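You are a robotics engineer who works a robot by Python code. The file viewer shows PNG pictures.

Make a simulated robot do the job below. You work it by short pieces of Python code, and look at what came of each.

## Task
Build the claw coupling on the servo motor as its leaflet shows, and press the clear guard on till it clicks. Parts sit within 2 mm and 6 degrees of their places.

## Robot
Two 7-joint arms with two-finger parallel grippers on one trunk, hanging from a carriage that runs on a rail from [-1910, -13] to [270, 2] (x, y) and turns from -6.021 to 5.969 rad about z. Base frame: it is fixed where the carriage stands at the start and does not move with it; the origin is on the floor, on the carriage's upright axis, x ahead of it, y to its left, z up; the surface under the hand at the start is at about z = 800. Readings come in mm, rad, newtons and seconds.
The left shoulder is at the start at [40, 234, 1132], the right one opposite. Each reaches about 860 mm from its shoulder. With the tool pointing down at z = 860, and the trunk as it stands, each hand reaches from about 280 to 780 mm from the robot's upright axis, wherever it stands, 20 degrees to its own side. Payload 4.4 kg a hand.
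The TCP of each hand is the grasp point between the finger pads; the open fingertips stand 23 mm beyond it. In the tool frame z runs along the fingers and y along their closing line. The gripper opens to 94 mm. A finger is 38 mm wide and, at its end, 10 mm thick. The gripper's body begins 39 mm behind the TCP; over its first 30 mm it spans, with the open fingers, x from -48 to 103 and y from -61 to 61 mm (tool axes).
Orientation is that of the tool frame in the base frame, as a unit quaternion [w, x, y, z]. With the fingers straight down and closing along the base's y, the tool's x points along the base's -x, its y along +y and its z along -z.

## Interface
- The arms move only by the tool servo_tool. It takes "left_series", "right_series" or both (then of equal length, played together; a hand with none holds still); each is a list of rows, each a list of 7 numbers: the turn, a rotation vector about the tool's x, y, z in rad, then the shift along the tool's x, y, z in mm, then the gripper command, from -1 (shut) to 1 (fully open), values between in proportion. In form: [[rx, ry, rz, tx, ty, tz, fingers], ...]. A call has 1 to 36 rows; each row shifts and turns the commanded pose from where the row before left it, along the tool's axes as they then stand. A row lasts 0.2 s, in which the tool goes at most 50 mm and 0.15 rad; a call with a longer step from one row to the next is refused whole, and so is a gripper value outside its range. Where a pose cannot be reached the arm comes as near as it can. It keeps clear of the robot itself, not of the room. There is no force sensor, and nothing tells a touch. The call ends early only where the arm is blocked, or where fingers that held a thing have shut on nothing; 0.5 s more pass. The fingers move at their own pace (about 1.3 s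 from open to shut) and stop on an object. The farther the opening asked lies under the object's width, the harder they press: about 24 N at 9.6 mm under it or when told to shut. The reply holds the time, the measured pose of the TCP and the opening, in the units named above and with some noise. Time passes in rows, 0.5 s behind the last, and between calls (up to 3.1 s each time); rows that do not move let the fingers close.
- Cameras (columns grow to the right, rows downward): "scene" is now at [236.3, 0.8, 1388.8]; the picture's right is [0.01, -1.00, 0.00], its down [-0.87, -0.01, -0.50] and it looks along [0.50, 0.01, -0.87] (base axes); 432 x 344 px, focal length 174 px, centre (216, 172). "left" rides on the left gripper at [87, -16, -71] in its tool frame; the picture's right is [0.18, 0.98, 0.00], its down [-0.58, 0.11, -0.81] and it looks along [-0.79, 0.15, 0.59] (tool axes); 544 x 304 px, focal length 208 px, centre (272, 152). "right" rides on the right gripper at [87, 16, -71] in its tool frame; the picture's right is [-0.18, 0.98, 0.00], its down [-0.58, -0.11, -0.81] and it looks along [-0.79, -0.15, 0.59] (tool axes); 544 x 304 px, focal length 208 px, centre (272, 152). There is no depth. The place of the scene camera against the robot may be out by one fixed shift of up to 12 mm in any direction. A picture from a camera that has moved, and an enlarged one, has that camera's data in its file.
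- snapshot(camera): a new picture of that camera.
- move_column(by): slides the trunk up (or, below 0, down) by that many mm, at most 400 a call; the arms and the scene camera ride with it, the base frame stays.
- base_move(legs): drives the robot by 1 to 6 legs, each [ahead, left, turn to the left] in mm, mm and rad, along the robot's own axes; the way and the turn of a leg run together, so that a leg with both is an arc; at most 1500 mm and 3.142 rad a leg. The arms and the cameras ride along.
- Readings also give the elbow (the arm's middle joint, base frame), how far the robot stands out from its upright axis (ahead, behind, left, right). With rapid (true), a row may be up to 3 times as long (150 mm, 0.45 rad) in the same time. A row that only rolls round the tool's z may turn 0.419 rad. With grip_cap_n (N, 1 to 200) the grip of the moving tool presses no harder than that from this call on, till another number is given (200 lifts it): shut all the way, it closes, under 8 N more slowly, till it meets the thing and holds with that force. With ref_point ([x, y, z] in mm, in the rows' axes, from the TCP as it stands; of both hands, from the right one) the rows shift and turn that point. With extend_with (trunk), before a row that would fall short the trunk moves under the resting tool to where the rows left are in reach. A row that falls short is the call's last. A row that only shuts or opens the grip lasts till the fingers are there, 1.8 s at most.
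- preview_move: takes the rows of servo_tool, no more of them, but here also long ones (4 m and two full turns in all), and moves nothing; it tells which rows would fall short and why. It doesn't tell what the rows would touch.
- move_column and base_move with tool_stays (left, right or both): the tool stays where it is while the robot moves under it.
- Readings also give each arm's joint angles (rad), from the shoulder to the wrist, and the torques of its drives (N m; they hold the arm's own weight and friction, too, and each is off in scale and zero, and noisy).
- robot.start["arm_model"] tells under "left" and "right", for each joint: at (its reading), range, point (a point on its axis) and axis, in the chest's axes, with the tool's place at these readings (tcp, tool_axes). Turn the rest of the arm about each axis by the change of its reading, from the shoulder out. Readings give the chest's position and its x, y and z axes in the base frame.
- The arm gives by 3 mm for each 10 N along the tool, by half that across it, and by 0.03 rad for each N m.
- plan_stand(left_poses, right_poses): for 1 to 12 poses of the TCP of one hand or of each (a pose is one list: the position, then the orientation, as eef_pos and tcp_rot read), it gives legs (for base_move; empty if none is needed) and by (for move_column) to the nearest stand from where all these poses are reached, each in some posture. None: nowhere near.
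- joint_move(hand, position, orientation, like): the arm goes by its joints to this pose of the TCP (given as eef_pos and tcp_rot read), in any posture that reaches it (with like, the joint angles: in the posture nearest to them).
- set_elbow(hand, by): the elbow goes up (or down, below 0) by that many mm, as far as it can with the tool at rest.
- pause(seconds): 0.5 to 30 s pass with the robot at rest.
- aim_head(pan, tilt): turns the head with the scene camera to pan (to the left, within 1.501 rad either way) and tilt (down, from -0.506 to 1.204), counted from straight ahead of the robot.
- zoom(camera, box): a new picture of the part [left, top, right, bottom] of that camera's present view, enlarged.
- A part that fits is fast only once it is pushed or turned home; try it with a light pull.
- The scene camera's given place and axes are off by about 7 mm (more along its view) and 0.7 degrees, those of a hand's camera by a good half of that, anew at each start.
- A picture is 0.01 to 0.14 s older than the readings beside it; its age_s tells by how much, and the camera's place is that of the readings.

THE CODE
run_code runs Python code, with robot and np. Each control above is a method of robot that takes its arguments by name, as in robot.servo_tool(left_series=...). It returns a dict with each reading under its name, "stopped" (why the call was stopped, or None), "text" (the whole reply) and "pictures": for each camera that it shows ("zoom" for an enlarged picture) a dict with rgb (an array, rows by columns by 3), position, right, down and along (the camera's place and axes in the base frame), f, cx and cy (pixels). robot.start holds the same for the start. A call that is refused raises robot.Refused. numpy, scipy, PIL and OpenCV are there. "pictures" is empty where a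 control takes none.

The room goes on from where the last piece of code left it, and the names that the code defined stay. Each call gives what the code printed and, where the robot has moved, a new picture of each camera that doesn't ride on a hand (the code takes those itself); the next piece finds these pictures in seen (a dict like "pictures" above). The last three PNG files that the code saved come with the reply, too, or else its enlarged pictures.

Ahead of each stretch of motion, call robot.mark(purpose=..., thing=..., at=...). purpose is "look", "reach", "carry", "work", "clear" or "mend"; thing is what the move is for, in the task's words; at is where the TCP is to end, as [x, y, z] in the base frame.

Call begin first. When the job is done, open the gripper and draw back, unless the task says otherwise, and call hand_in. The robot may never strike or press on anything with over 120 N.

Request:
begin()

```text
The code runs in /workdir/runs/start0.
time: 0.0
left_eef_pos: [506.0, 144.3, 1118.7]
left_tcp_rot: [0.0, 0.0, 1.0, 0.0]
left_opening: 94.1
left_joint angles: [1.555, 0.559, -1.119, 1.754, 1.644, -2.011, 1.21]
left_joint torques: [14.43, 2.12, 10.62, -1.72, 0.11, -0.34, -0.09]
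left_elbow: [371.8, 408.1, 1140.6]
right_eef_pos: [448.6, -194.5, 1132.1]
right_tcp_rot: [0.0, -0.001, 1.0, 0.0]
right_opening: 93.8
right_joint angles: [1.585, 0.737, -1.096, 1.969, 1.78, -2.011, 1.279]
right_joint torques: [16.93, 2.62, 6.71, 0.66, -0.12, 0.21, -0.24]
right_elbow: [333.7, -462.2, 1151.2]
trunk travel left (down, up): [-269.0, 501.0]
robot x, y, heading: [-0.5, -1.2, 0.003]
stands out: [555.0, 94.0, 487.0, 543.0]
chest position: [0.0, -0.5, 1132.9]
chest axes: [[1.0, 0.0, 0.0], [0.0, 1.0, 0.0], [0.0, 0.0, 1.0]]
head pan, tilt: [0.01, 1.052]
at 0 s; pictures: scene
```

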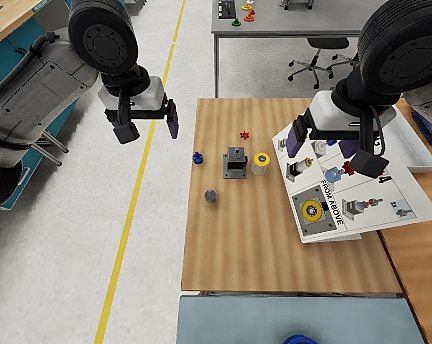

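```python
from PIL import Image
def save(p,name,scale=1):
    im=Image.fromarray(np.asarray(p['rgb']).astype(np.uint8))
    if scale!=1: im=im.resize((int(im.width*scale),int(im.height*scale)),Image.LANCZOS)
    im.save(name)
r=robot.zoom(camera='scene',box=[180,120,290,210]); print(r['text']); z1=r['pictures']['zoom']; print({k:v for k,v in z1.items() if k!='rgb'}, z1['rgb'].shape)
save(z1,'a.png')
r=robot.zoom(camera='scene',box=[265,110,432,250]); z2=r['pictures']['zoom']; save(z2,'b.png')
r=robot.snapshot(camera='right'); save(r['pictures']['right'],'c.png',2)
print(robot.start['arm_model'])
print(robot.start.keys())
```

```text
3.82 times; it has an f, cx and cy of its own
{'position': array([2.3630e+02, 8.0000e-01, 1.3888e+03]), 'right': array([ 0.0103, -0.9999,  0.    ]), 'down': array([-0.8685, -0.009 , -0.4956]), 'along': array([ 0.4956,  0.0051, -0.8686]), 'f': 666.0, 'cx': 143.4, 'cy': 198.8, 'age_s': 0.028} (344, 432, 3)
{'left': {'at': [1.55596, 0.55763, -1.11841, 1.75423, 1.64375, -2.0101, 1.21004], 'range': [[-1.15192, 2.96706], [-0.40143, 2.56563], [-2.56563, 2.56563], [0.03491, 2.51327], [-2.86234, 2.86234], [-2.00713, 2.00713], [-3.00197, 3.00197]], 'point': [[40.0, 161.4, 0.0], [40.0, 234.4, 0.0], [135.3, 293.8, -1.4], [372.8, 408.7, 8.7], [434.9, 332.4, 55.1], [505.7, 144.9, 149.2], [505.7, 144.9, 94.2]], 'axis': [[0.0, -1.0, 0.0], [0.0149, 0.0, 0.9999], [-0.8484, -0.5292, 0.0126], [0.2179, -0.3709, -0.9027], [-0.3195, 0.8469, -0.4251], [-0.9356, -0.353, 0.0], [0.0, -0.0001, 1.0]], 'slides': [False, False, False, False, False, False, False], 'tcp': [505.7, 145.0, -12.8], 'tool_axes': [[-1.0, -0.0001, 0.0], [-0.0001, 1.0, 0.0001], [0.0, 0.0001, -1.0]]}, 'right': {'at': [1.58424, 0.73723, -1.09607, 1.96873, 1.78058, -2.0101, 1.28002], 'range': [[-1.15192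, 2.96706], [-0.40143, 2.56563], [-2.56563, 2.56563], [0.03491, 2.51327], [-2.86234, 2.86234], [-2.00713, 2.00713], [-3.00197, 3.00197]], 'point': [[40.0, -161.4, 0.0], [40.0, -234.3, 0.0], [123.2, -309.9, 1.1], [335.7, -465.5, 18.3], [391.2, -386.6, 68.4], [448.5, -194.5, 162.5], [448.5, -194.6, 107.5]], 'axis': [[0.0, -1.0, 0.0], [0.0134, 0.0, -0.9999], [0.7403, -0.6722, 0.0099], [-0.3191, -0.3384, 0.8853], [0.2587, 0.8675, 0.4248], [0.9582, -0.2861, 0.0007], [0.0005, -0.0006, -1.0]], 'slides': [False, False, False, False, False, False, False], 'tcp': [448.5, -194.6, 0.5], 'tool_axes': [[-1.0, -0.0005, -0.0005], [-0.0005, 1.0, -0.0006], [0.0005, -0.0006, -1.0]]}}
dict_keys(['stopped', 'text', 'time', 'left_eef_pos', 'left_tcp_rot', 'left_opening', 'left_joint angles', 'left_joint torques', 'left_elbow', 'right_eef_pos', 'right_tcp_rot', 'right_opening', 'right_joint angles', 'right_joint torques', 'right_elbow', 'trunk travel left (down, up)', 'robot x, y, heading', 'stands out', 'chest position', 'chest axes', 'head pan, tilt', 'pictures', 'arm_model'])
at 0 s; pictures: a.png, b.png, c.png
```

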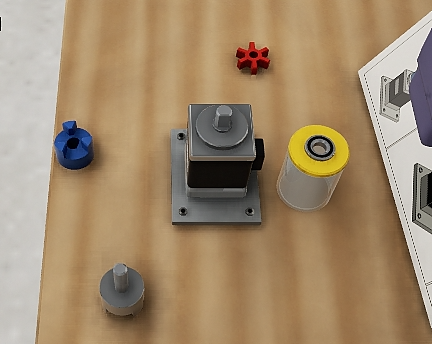

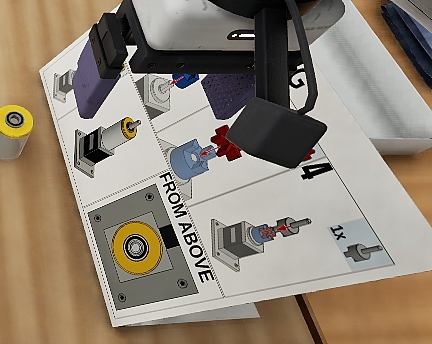

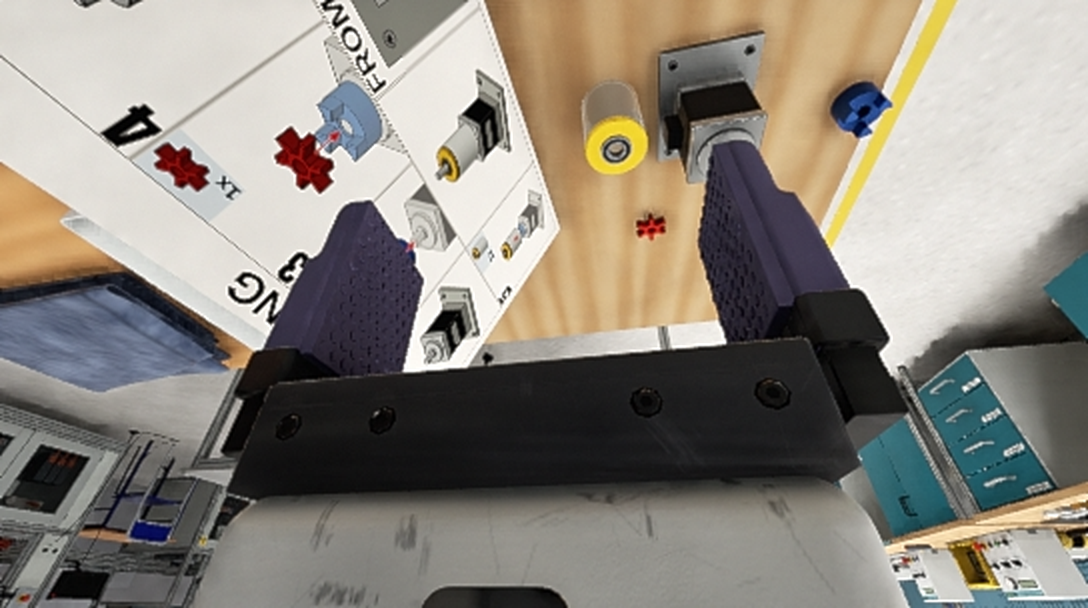

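```python
def zoom(cam,box,name=None,scale=2,rot=0):
    r=robot.zoom(camera=cam,box=box); p=r['pictures']['zoom']
    if name:
        im=Image.fromarray(np.asarray(p['rgb']).astype(np.uint8))
        im=im.resize((int(im.width*scale),int(im.height*scale)),Image.LANCZOS)
        if rot: im=im.rotate(rot,expand=True,resample=Image.BICUBIC)
        im.save(name)
    return p
p=zoom('right',[130,0,300,190],'a.png',2.5,-120)
p=zoom('right',[0,0,220,160],'b.png',2,-120)
p=zoom('scene',[335,175,425,240],'c.png',2,90)
```

```text
at 0 s; pictures: a.png, b.png, c.png
```

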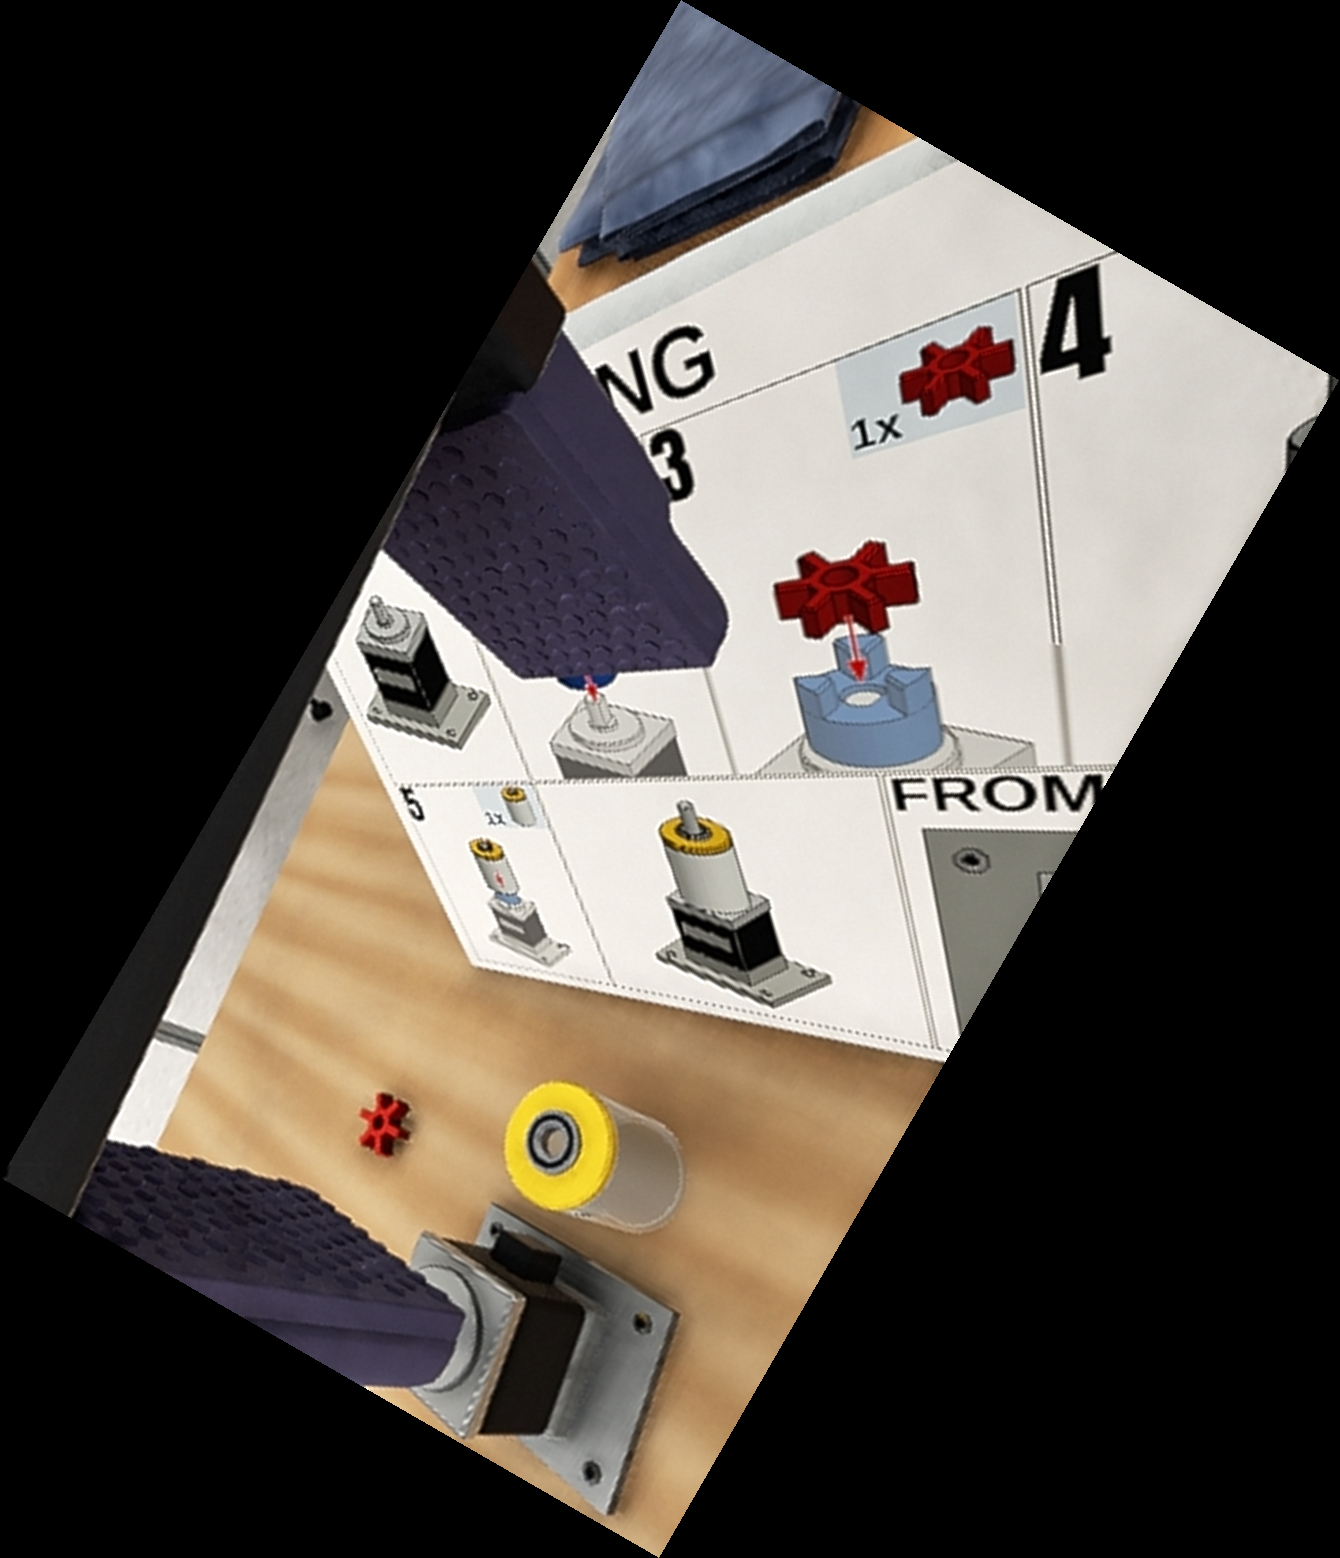

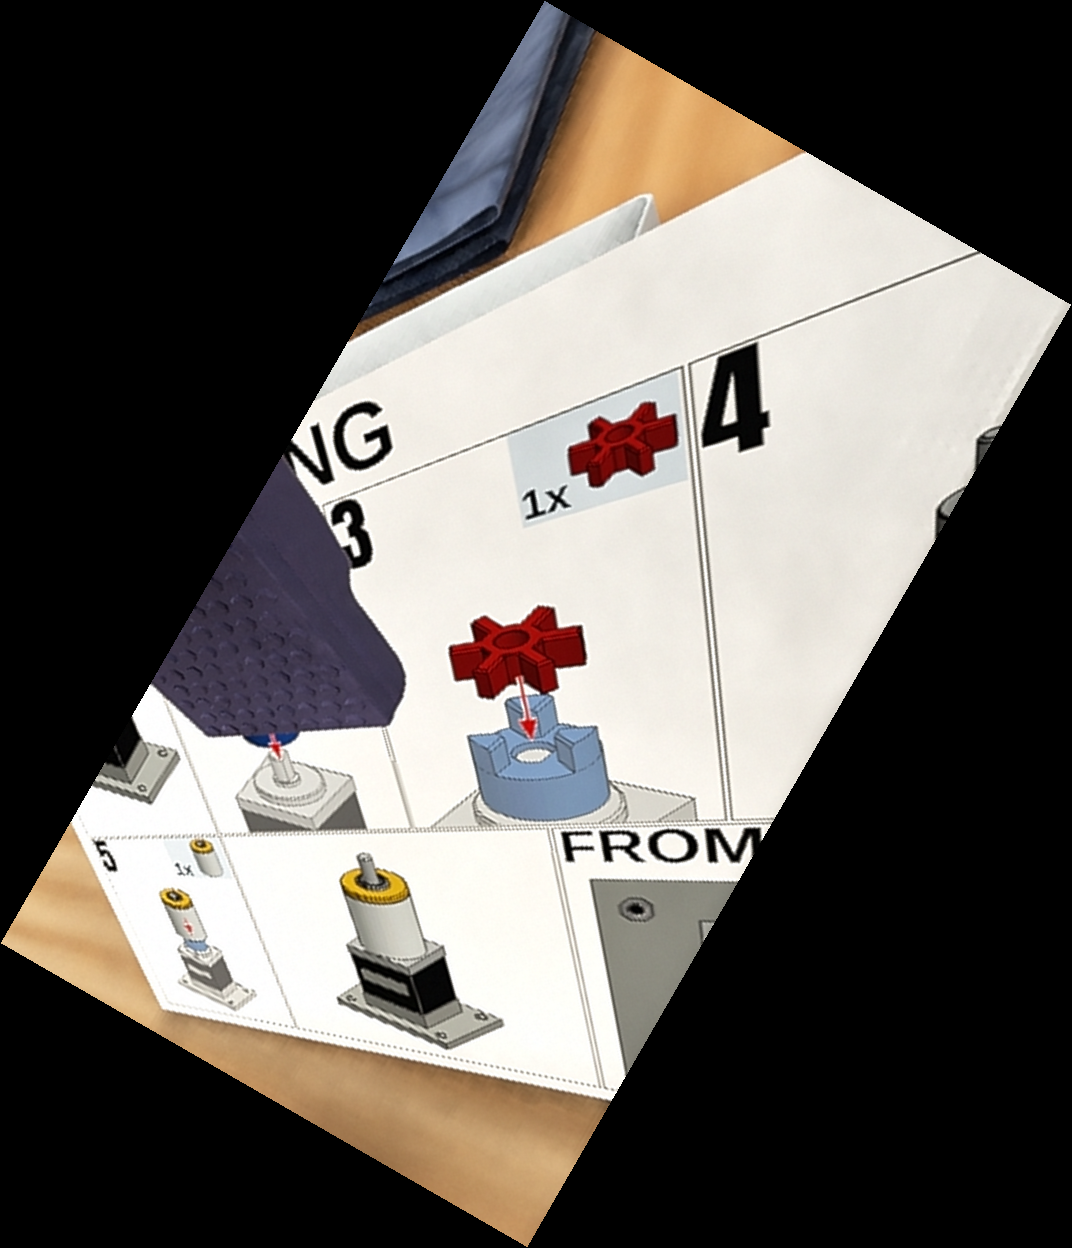

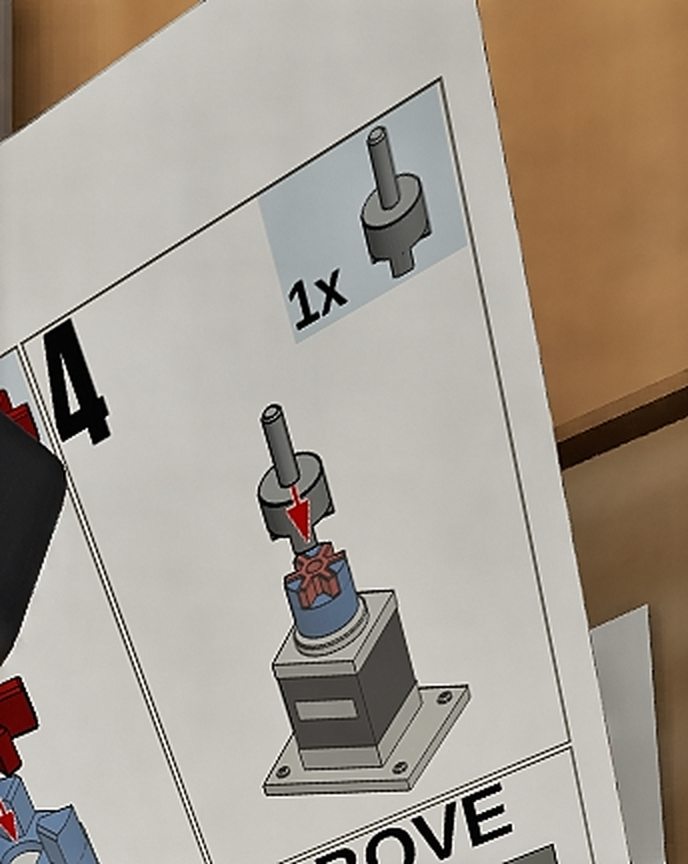

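```python
def zc(cam,u,v,k=6):
    W,H=(432,344) if cam=='scene' else (544,304)
    w,h=W/k,H/k
    l=min(max(u-w/2,0),W-w); t=min(max(v-h/2,0),H-h)
    return robot.zoom(camera=cam,box=[l,t,l+w,t+h])['pictures']['zoom']
def crop(p,u,v,s,out=600):
    im=Image.fromarray(np.asarray(p['rgb']).astype(np.uint8))
    return im.crop((u-s,v-s,u+s,v+s)).resize((out,out),Image.BICUBIC)
S={}
S['motor']=zc('scene',237,160); S['blue']=zc('scene',199,170);S['grey']=zc('scene',210,195);S['red']=zc('scene',250,148)
for k in S: print(k,{a:b for a,b in S[k].items() if a!='rgb'},S[k]['rgb'].shape)
save(S['motor'],'a.png',3); save(S['blue'],'b.png',3); save(S['red'],'c.png',3)
```

```text
motor {'position': array([2.3630e+02, 8.0000e-01, 1.3888e+03]), 'right': array([ 0.0103, -0.9999,  0.    ]), 'down': array([-0.8685, -0.009 , -0.4956]), 'along': array([ 0.4956,  0.0051, -0.8686]), 'f': 1044.3, 'cx': 90.1, 'cy': 243.9, 'age_s': 0.028} (344, 432, 3)
blue {'position': array([2.3630e+02, 8.0000e-01, 1.3888e+03]), 'right': array([ 0.0103, -0.9999,  0.    ]), 'down': array([-0.8685, -0.009 , -0.4956]), 'along': array([ 0.4956,  0.0051, -0.8686]), 'f': 1044.3, 'cx': 317.9, 'cy': 184.0, 'age_s': 0.028} (344, 432, 3)
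grey {'position': array([2.3630e+02, 8.0000e-01, 1.3888e+03]), 'right': array([ 0.0103, -0.9999,  0.    ]), 'down': array([-0.8685, -0.009 , -0.4956]), 'along': array([ 0.4956,  0.0051, -0.8686]), 'f': 1044.3, 'cx': 252.0, 'cy': 34.2, 'age_s': 0.028} (344, 432, 3)
red {'position': array([2.3630e+02, 8.0000e-01, 1.3888e+03]), 'right': array([ 0.0103, -0.9999,  0.    ]), 'down': array([-0.8685, -0.009 , -0.4956]), 'along': array([ 0.4956,  0.0051, -0.8686]), 'f': 1044.3, 'cx': 12.2, 'cy': 315.8, 'age_s': 0.028} (344, 432, 3)
at 0 s; pictures: a.png, b.png, c.png
```

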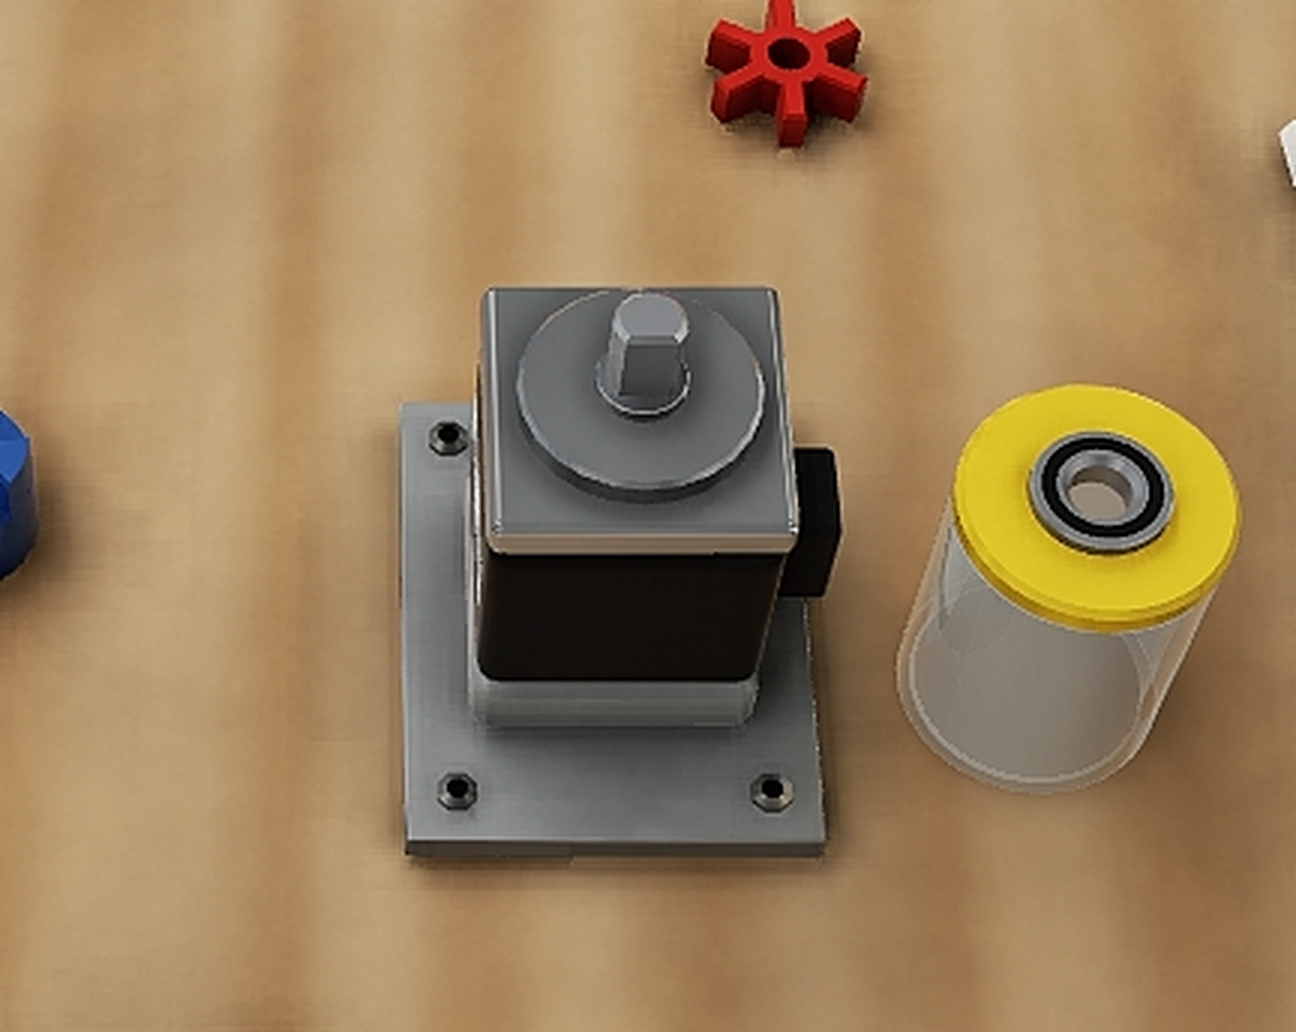

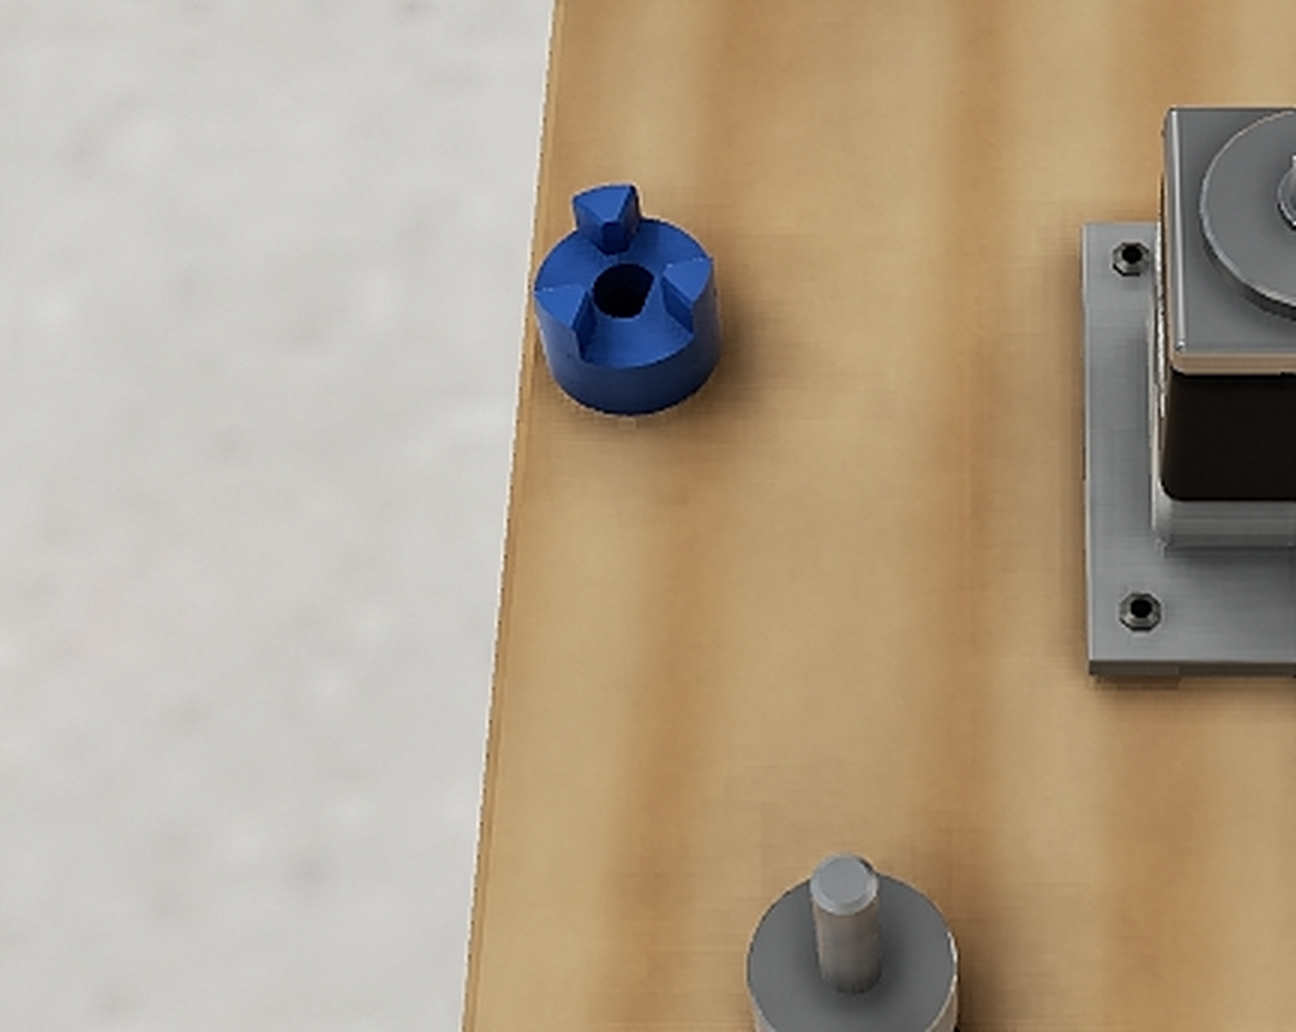

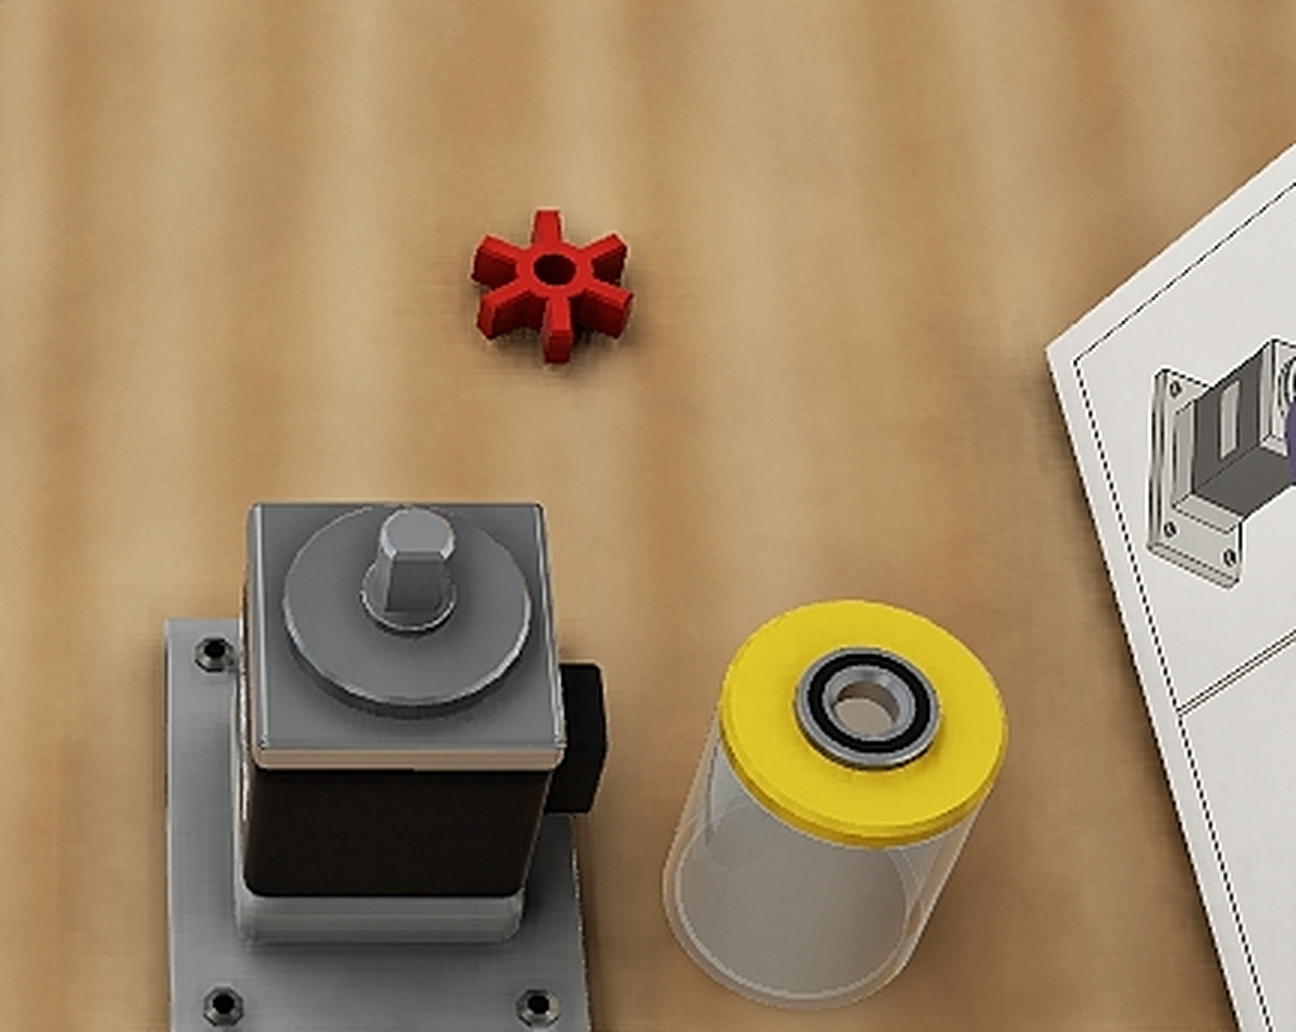

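```python
L0=robot.snapshot(camera='left')['pictures']['left']; save(L0,'a.png',2)
R0=robot.snapshot(camera='right')['pictures']['right']
print({a:b for a,b in L0.items() if a!='rgb'}); print({a:b for a,b in R0.items() if a!='rgb'})
im=Image.new('RGB',(1600,800)); im.paste(crop(S['grey'],217,180,55,800),(0,0)); im.paste(crop(S['blue'],209,100,45,800),(800,0)); im.save('b.png')
crop(S['motor'],214,130,60,900).save('c.png')
```

```text
{'position': array([ 419.2,  129.7, 1189.9]), 'right': array([-1.845e-01,  9.828e-01,  5.000e-04]), 'down': array([0.5802, 0.1086, 0.8072]), 'along': array([ 0.7933,  0.1493, -0.5903]), 'f': 207.6, 'cx': 272.0, 'cy': 152.0, 'age_s': 0.048}
{'position': array([ 363.6, -177. , 1203.9]), 'right': array([1.838e-01, 9.830e-01, 4.000e-04]), 'down': array([ 0.5817, -0.1091,  0.8061]), 'along': array([ 0.7924, -0.1479, -0.5919]), 'f': 207.6, 'cx': 272.0, 'cy': 152.0, 'age_s': 0.032}
at 0 s; pictures: a.png, b.png, c.png
```

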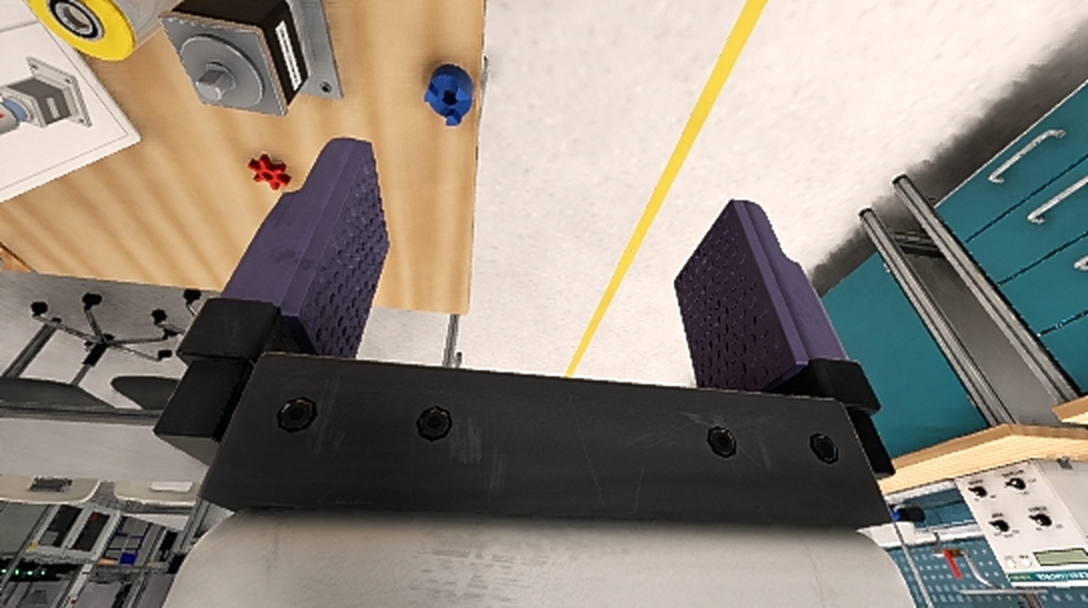

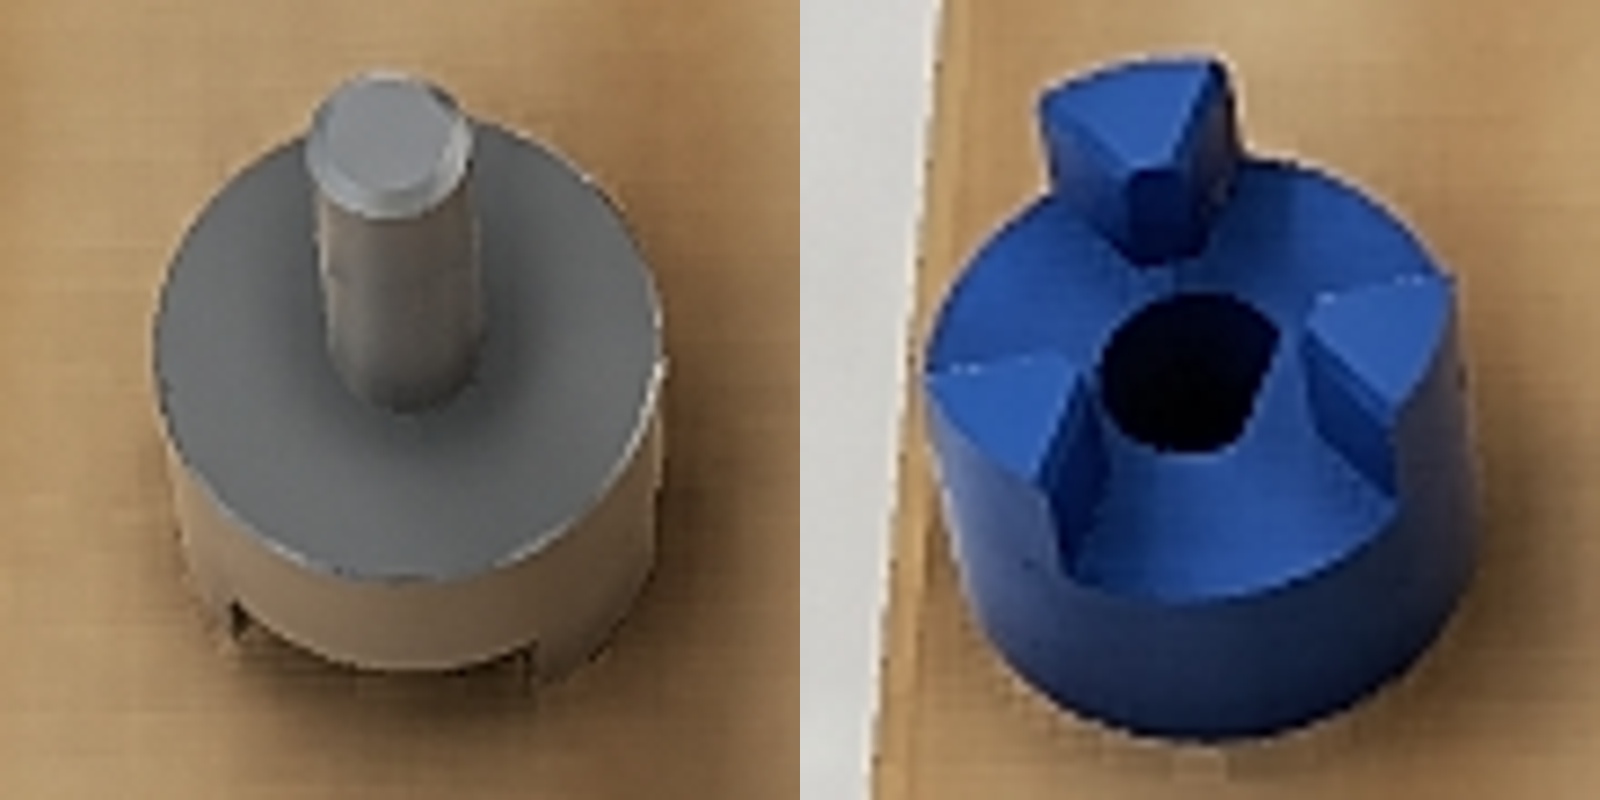

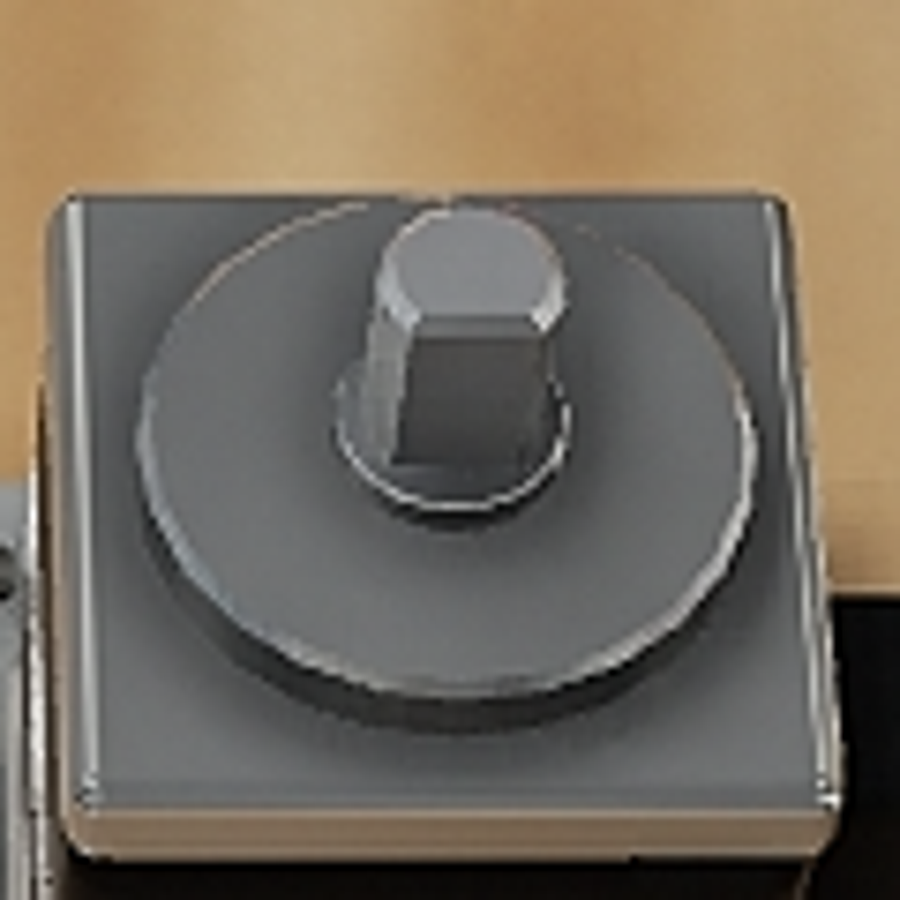

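```python
from scipy.spatial.transform import Rotation as Rot
from scipy.optimize import least_squares
import cv2
def ray(p,u,v):
    d=np.array(p['along'])+np.array(p['right'])*(u-p['cx'])/p['f']+np.array(p['down'])*(v-p['cy'])/p['f']
    return np.array(p['position'],float),d/np.linalg.norm(d)
def onz(p,u,v,z):
    o,d=ray(p,u,v); return o+d*(z-o[2])/d[2]
def proj(p,X):
    X=np.atleast_2d(X)-p['position']; z=X@p['along']
    return np.stack([p['cx']+p['f']*(X@p['right'])/z,p['cy']+p['f']*(X@p['down'])/z],-1)
def tri(rays):
    A=sum(np.eye(3)-np.outer(d,d) for o,d in rays); b=sum((np.eye(3)-np.outer(d,d))@o for o,d in rays)
    X=np.linalg.solve(A,b); return X,[round(float(np.linalg.norm(np.cross(X-o,d))),2) for o,d in rays]
LZ={'motor':zc('left',125,30),'blue':zc('left',225,48),'red':zc('left',135,86),'guard':zc('left',45,20)}
RZ={'motor':zc('right',356,38),'blue':zc('right',430,55),'red':zc('right',325,113),'guard':zc('right',308,66)}
def sheet(ps,name,cols=2,scale=1.5):
    ims=[Image.fromarray(np.asarray(p['rgb']).astype(np.uint8)) if isinstance(p,dict) else p for p in ps]
    ims=[i.resize((int(i.width*scale),int(i.height*scale)),Image.BICUBIC) for i in ims]
    w=max(i.width for i in ims);h=max(i.height for i in ims);rows=(len(ims)+cols-1)//cols
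    im=Image.new('RGB',(w*cols,h*rows))
    for k,i in enumerate(ims): im.paste(i,((k%cols)*w,(k//cols)*h))
    im.save(name)
sheet(list(LZ.values()),'a.png'); sheet(list(RZ.values()),'b.png')
r=robot.snapshot(camera='left'); print(r.keys(), r['text'])
for k in LZ: print({a:b for a,b in LZ[k].items() if a!='rgb'})
```

```text
dict_keys(['stopped', 'text', 'taken', 'pictures']) taken
{'position': array([ 419.2,  129.7, 1189.9]), 'right': array([-1.845e-01,  9.828e-01,  5.000e-04]), 'down': array([0.5802, 0.1086, 0.8072]), 'along': array([ 0.7933,  0.1493, -0.5903]), 'f': 1246.2, 'cx': 1154.6, 'cy': 884.5, 'age_s': 0.048}
{'position': array([ 419.2,  129.7, 1189.9]), 'right': array([-1.845e-01,  9.828e-01,  5.000e-04]), 'down': array([0.5802, 0.1086, 0.8072]), 'along': array([ 0.7933,  0.1493, -0.5903]), 'f': 1246.2, 'cx': 554.2, 'cy': 776.5, 'age_s': 0.048}
{'position': array([ 419.2,  129.7, 1189.9]), 'right': array([-1.845e-01,  9.828e-01,  5.000e-04]), 'down': array([0.5802, 0.1086, 0.8072]), 'along': array([ 0.7933,  0.1493, -0.5903]), 'f': 1246.2, 'cx': 1094.6, 'cy': 548.3, 'age_s': 0.048}
{'position': array([ 419.2,  129.7, 1189.9]), 'right': array([-1.845e-01,  9.828e-01,  5.000e-04]), 'down': array([0.5802, 0.1086, 0.8072]), 'along': array([ 0.7933,  0.1493, -0.5903]), 'f': 1244.5, 'cx': 1630.9, 'cy': 911.4, 'age_s': 0.048}
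at 0 s; pictures: a.png, b.png
```

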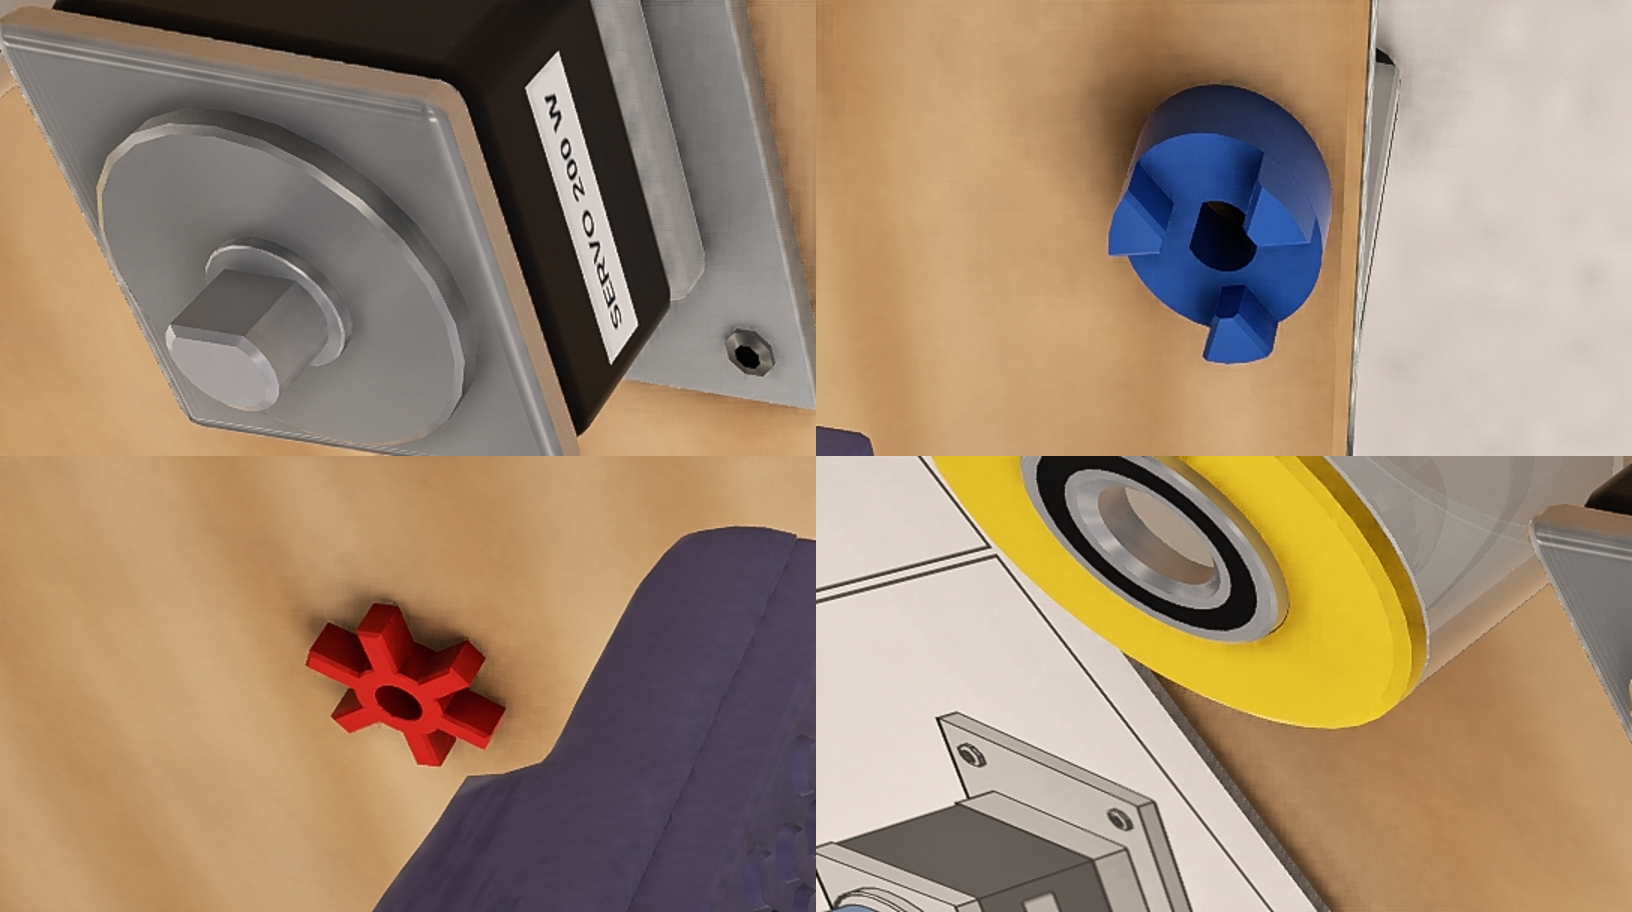

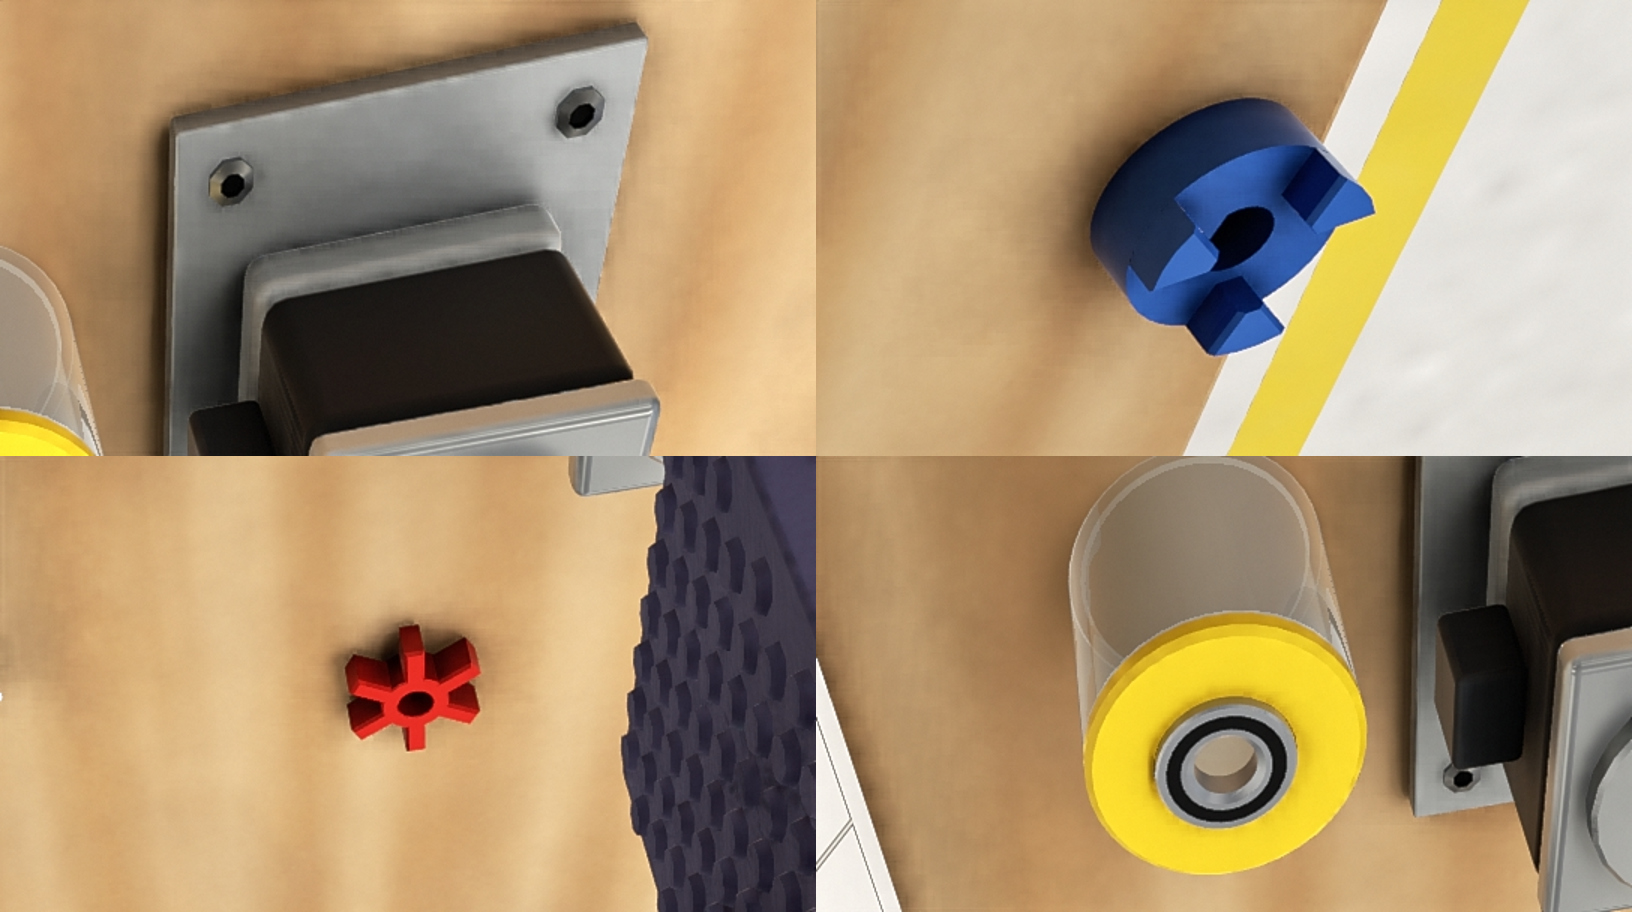

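```python
obs={
'shaft':[(LZ['motor'],222/1.5,368/1.5),(S['motor'],650/3,316/3)],
's_fl':[(LZ['motor'],748/1.5,356/1.5),(S['motor'],448/3,435/3)],
's_nl':[(RZ['motor'],582/1.5,115/1.5),(S['motor'],457/3,789/3)],
's_nr':[(RZ['motor'],232/1.5,185/1.5),(S['motor'],772/3,789/3)],
'blue':[(LZ['blue'],407/1.5,236/1.5),(RZ['blue'],424/1.5,239/1.5),(S['blue'],624/3,290/3)],
'red':[(LZ['red'],398/1.5,247/1.5),(RZ['red'],415/1.5,247/1.5),(S['motor'],789/3,53/3)],
'guard':[(LZ['guard'],331/1.5,82/1.5),(RZ['guard'],410/1.5,313/1.5),(S['motor'],1101/3,487/3)],
}
np.set_printoptions(precision=3,suppress=True)
for k,o in obs.items():
    print(k,*tri([ray(*a) for a in o]))
    if len(o)==3: print('   hands only',*tri([ray(*a) for a in o[:2]]))
print(onz(S['grey'],217+(408-400)*110/800,180+(345-400)*110/800,835))
```

```text
shaft [601.74  -67.767 907.573] [1.17, 1.17]
s_fl [648.622 -35.036 800.086] [1.8, 1.8]
s_nl [547.549 -34.248 823.579] [1.69, 1.69]
s_nr [546.858 -98.573 826.275] [1.8, 1.8]
blue [622.499  79.967 825.503] [3.32, 2.23, 3.5]
   hands only [623.143  82.179 824.464] [2.09, 2.09]
red [ 749.764 -113.214  816.985] [3.34, 2.7, 4.95]
   hands only [ 749.363 -110.552  816.658] [1.62, 1.62]
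guard [ 584.669 -155.413  878.454] [2.28, 2.48, 3.19]
   hands only [ 584.721 -153.456  878.63 ] [1.64, 1.64]
[461.743  22.359 835.   ]
at 0 s; pictures: none, as the robot has not moved
```

```python
R0m=np.diag([-1.,1,-1])
def Ryaw(deg): return Rot.from_euler('z',deg,degrees=True).as_matrix()@R0m
def quat(R):
    q=Rot.from_matrix(R).as_quat(); return [float(q[3]),float(q[0]),float(q[1]),float(q[2])]
def q2R(q): return Rot.from_quat([q[1],q[2],q[3],q[0]]).as_matrix()
def pose(p,yaw): return [float(x) for x in p]+quat(Ryaw(yaw))
Lp=[pose([622,81,828],0),pose([622,81,828],20),pose([601,-67,915],-70),pose([601,-67,990],-50),pose([462,22,840],-30),pose([462,22,840],0)]
Rp=[pose([750,-112,828],30),pose([750,-112,980],30),pose([601,-67,935],30),pose([601,-67,935],0),pose([585,-155,865],60),pose([601,-67,1070],60)]
print(robot.plan_stand(left_poses=Lp,right_poses=Rp)['text'])
print(robot.plan_stand(left_poses=Lp)['text'])
# blue flat
def sb(x,y): return 209-45+(x-800)*90/800,100-45+y*90/800
a=onz(S['blue'],*sb(1282,333),823);b=onz(S['blue'],*sb(1237,442),823);print(a,b,np.degrees(np.arctan2(*(a-b)[1::-1])))
c=[onz(S['blue'],*sb(*q),835) for q in [(1042,95),(1215,58),(1452,280),(1388,415),(1035,485),(927,378)]]
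m=np.mean(c,0);print(m,[(round(np.linalg.norm(x-m),1),round(np.degrees(np.arctan2(*(x-m)[1::-1])),1)) for x in c])
def sm(x,y): return 214-60+x*120/900,130-60+y*120/900
a=onz(S['motor'],*sm(412,337),905);b=onz(S['motor'],*sm(542,337),905);print(a,b)
print([onz(S['motor'],*sm(*q),880) for q in [(50,195),(795,195),(845,810),(60,810),(135,450),(760,450)]])
c=[onz(S['red'],q[0]/3,q[1]/3,815) for q in [(547,211),(621,239),(627,296),(560,330),(485,300),(481,243)]]
m=np.mean(c,0);print(m,[(round(np.linalg.norm(x-m),1),round(np.degrees(np.arctan2(*(x-m)[1::-1])),1)) for x in c])
P=robot.start['pictures']['scene']
print('leaflet',onz(P,271,139,802),onz(P,303,243,802))
print('table',onz(P,197,98,800),onz(P,181,290,800))
```

```text
legs: [[218.1, 1.5, 0.0]]
by: 0.0
legs: [[143.1, 1.0, 0.0]]
by: 0.0
[627.652  70.278 823.   ] [617.933  73.02  823.   ] -15.755458456437818
[623.622  76.7   835.   ] [(np.float64(20.0), np.float64(33.2)), (np.float64(20.3), np.float64(-4.4)), (np.float64(20.0), np.float64(-88.5)), (np.float64(19.6), np.float64(-125.4)), (np.float64(19.8), np.float64(152.9)), (np.float64(19.4), np.float64(115.9))]
[598.24  -63.657 905.   ] [598.343 -73.602 905.   ]
[array([630.958, -38.195, 880.   ]), array([631.582, -98.806, 880.   ]), array([571.812, -98.485, 880.   ]), array([571.185, -37.588, 880.   ]), array([605.547, -44.384, 880.   ]), array([606.061, -94.225, 880.   ])]
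[ 752.728 -118.218  815.   ] [(np.float64(18.7), np.float64(0.7)), (np.float64(19.7), np.float64(-59.9)), (np.float64(18.8), np.float64(-115.7)), (np.float64(18.9), np.float64(-179.4)), (np.float64(19.6), np.float64(119.8)), (np.float64(18.8), np.float64(64.1))]
leaflet [ 738.662 -233.015  802.   ] [ 316.86  -271.998  802.   ]
table [1008.499  106.286  800.   ] [190.121  98.495 800.   ]
at 0 s; pictures: scene
```

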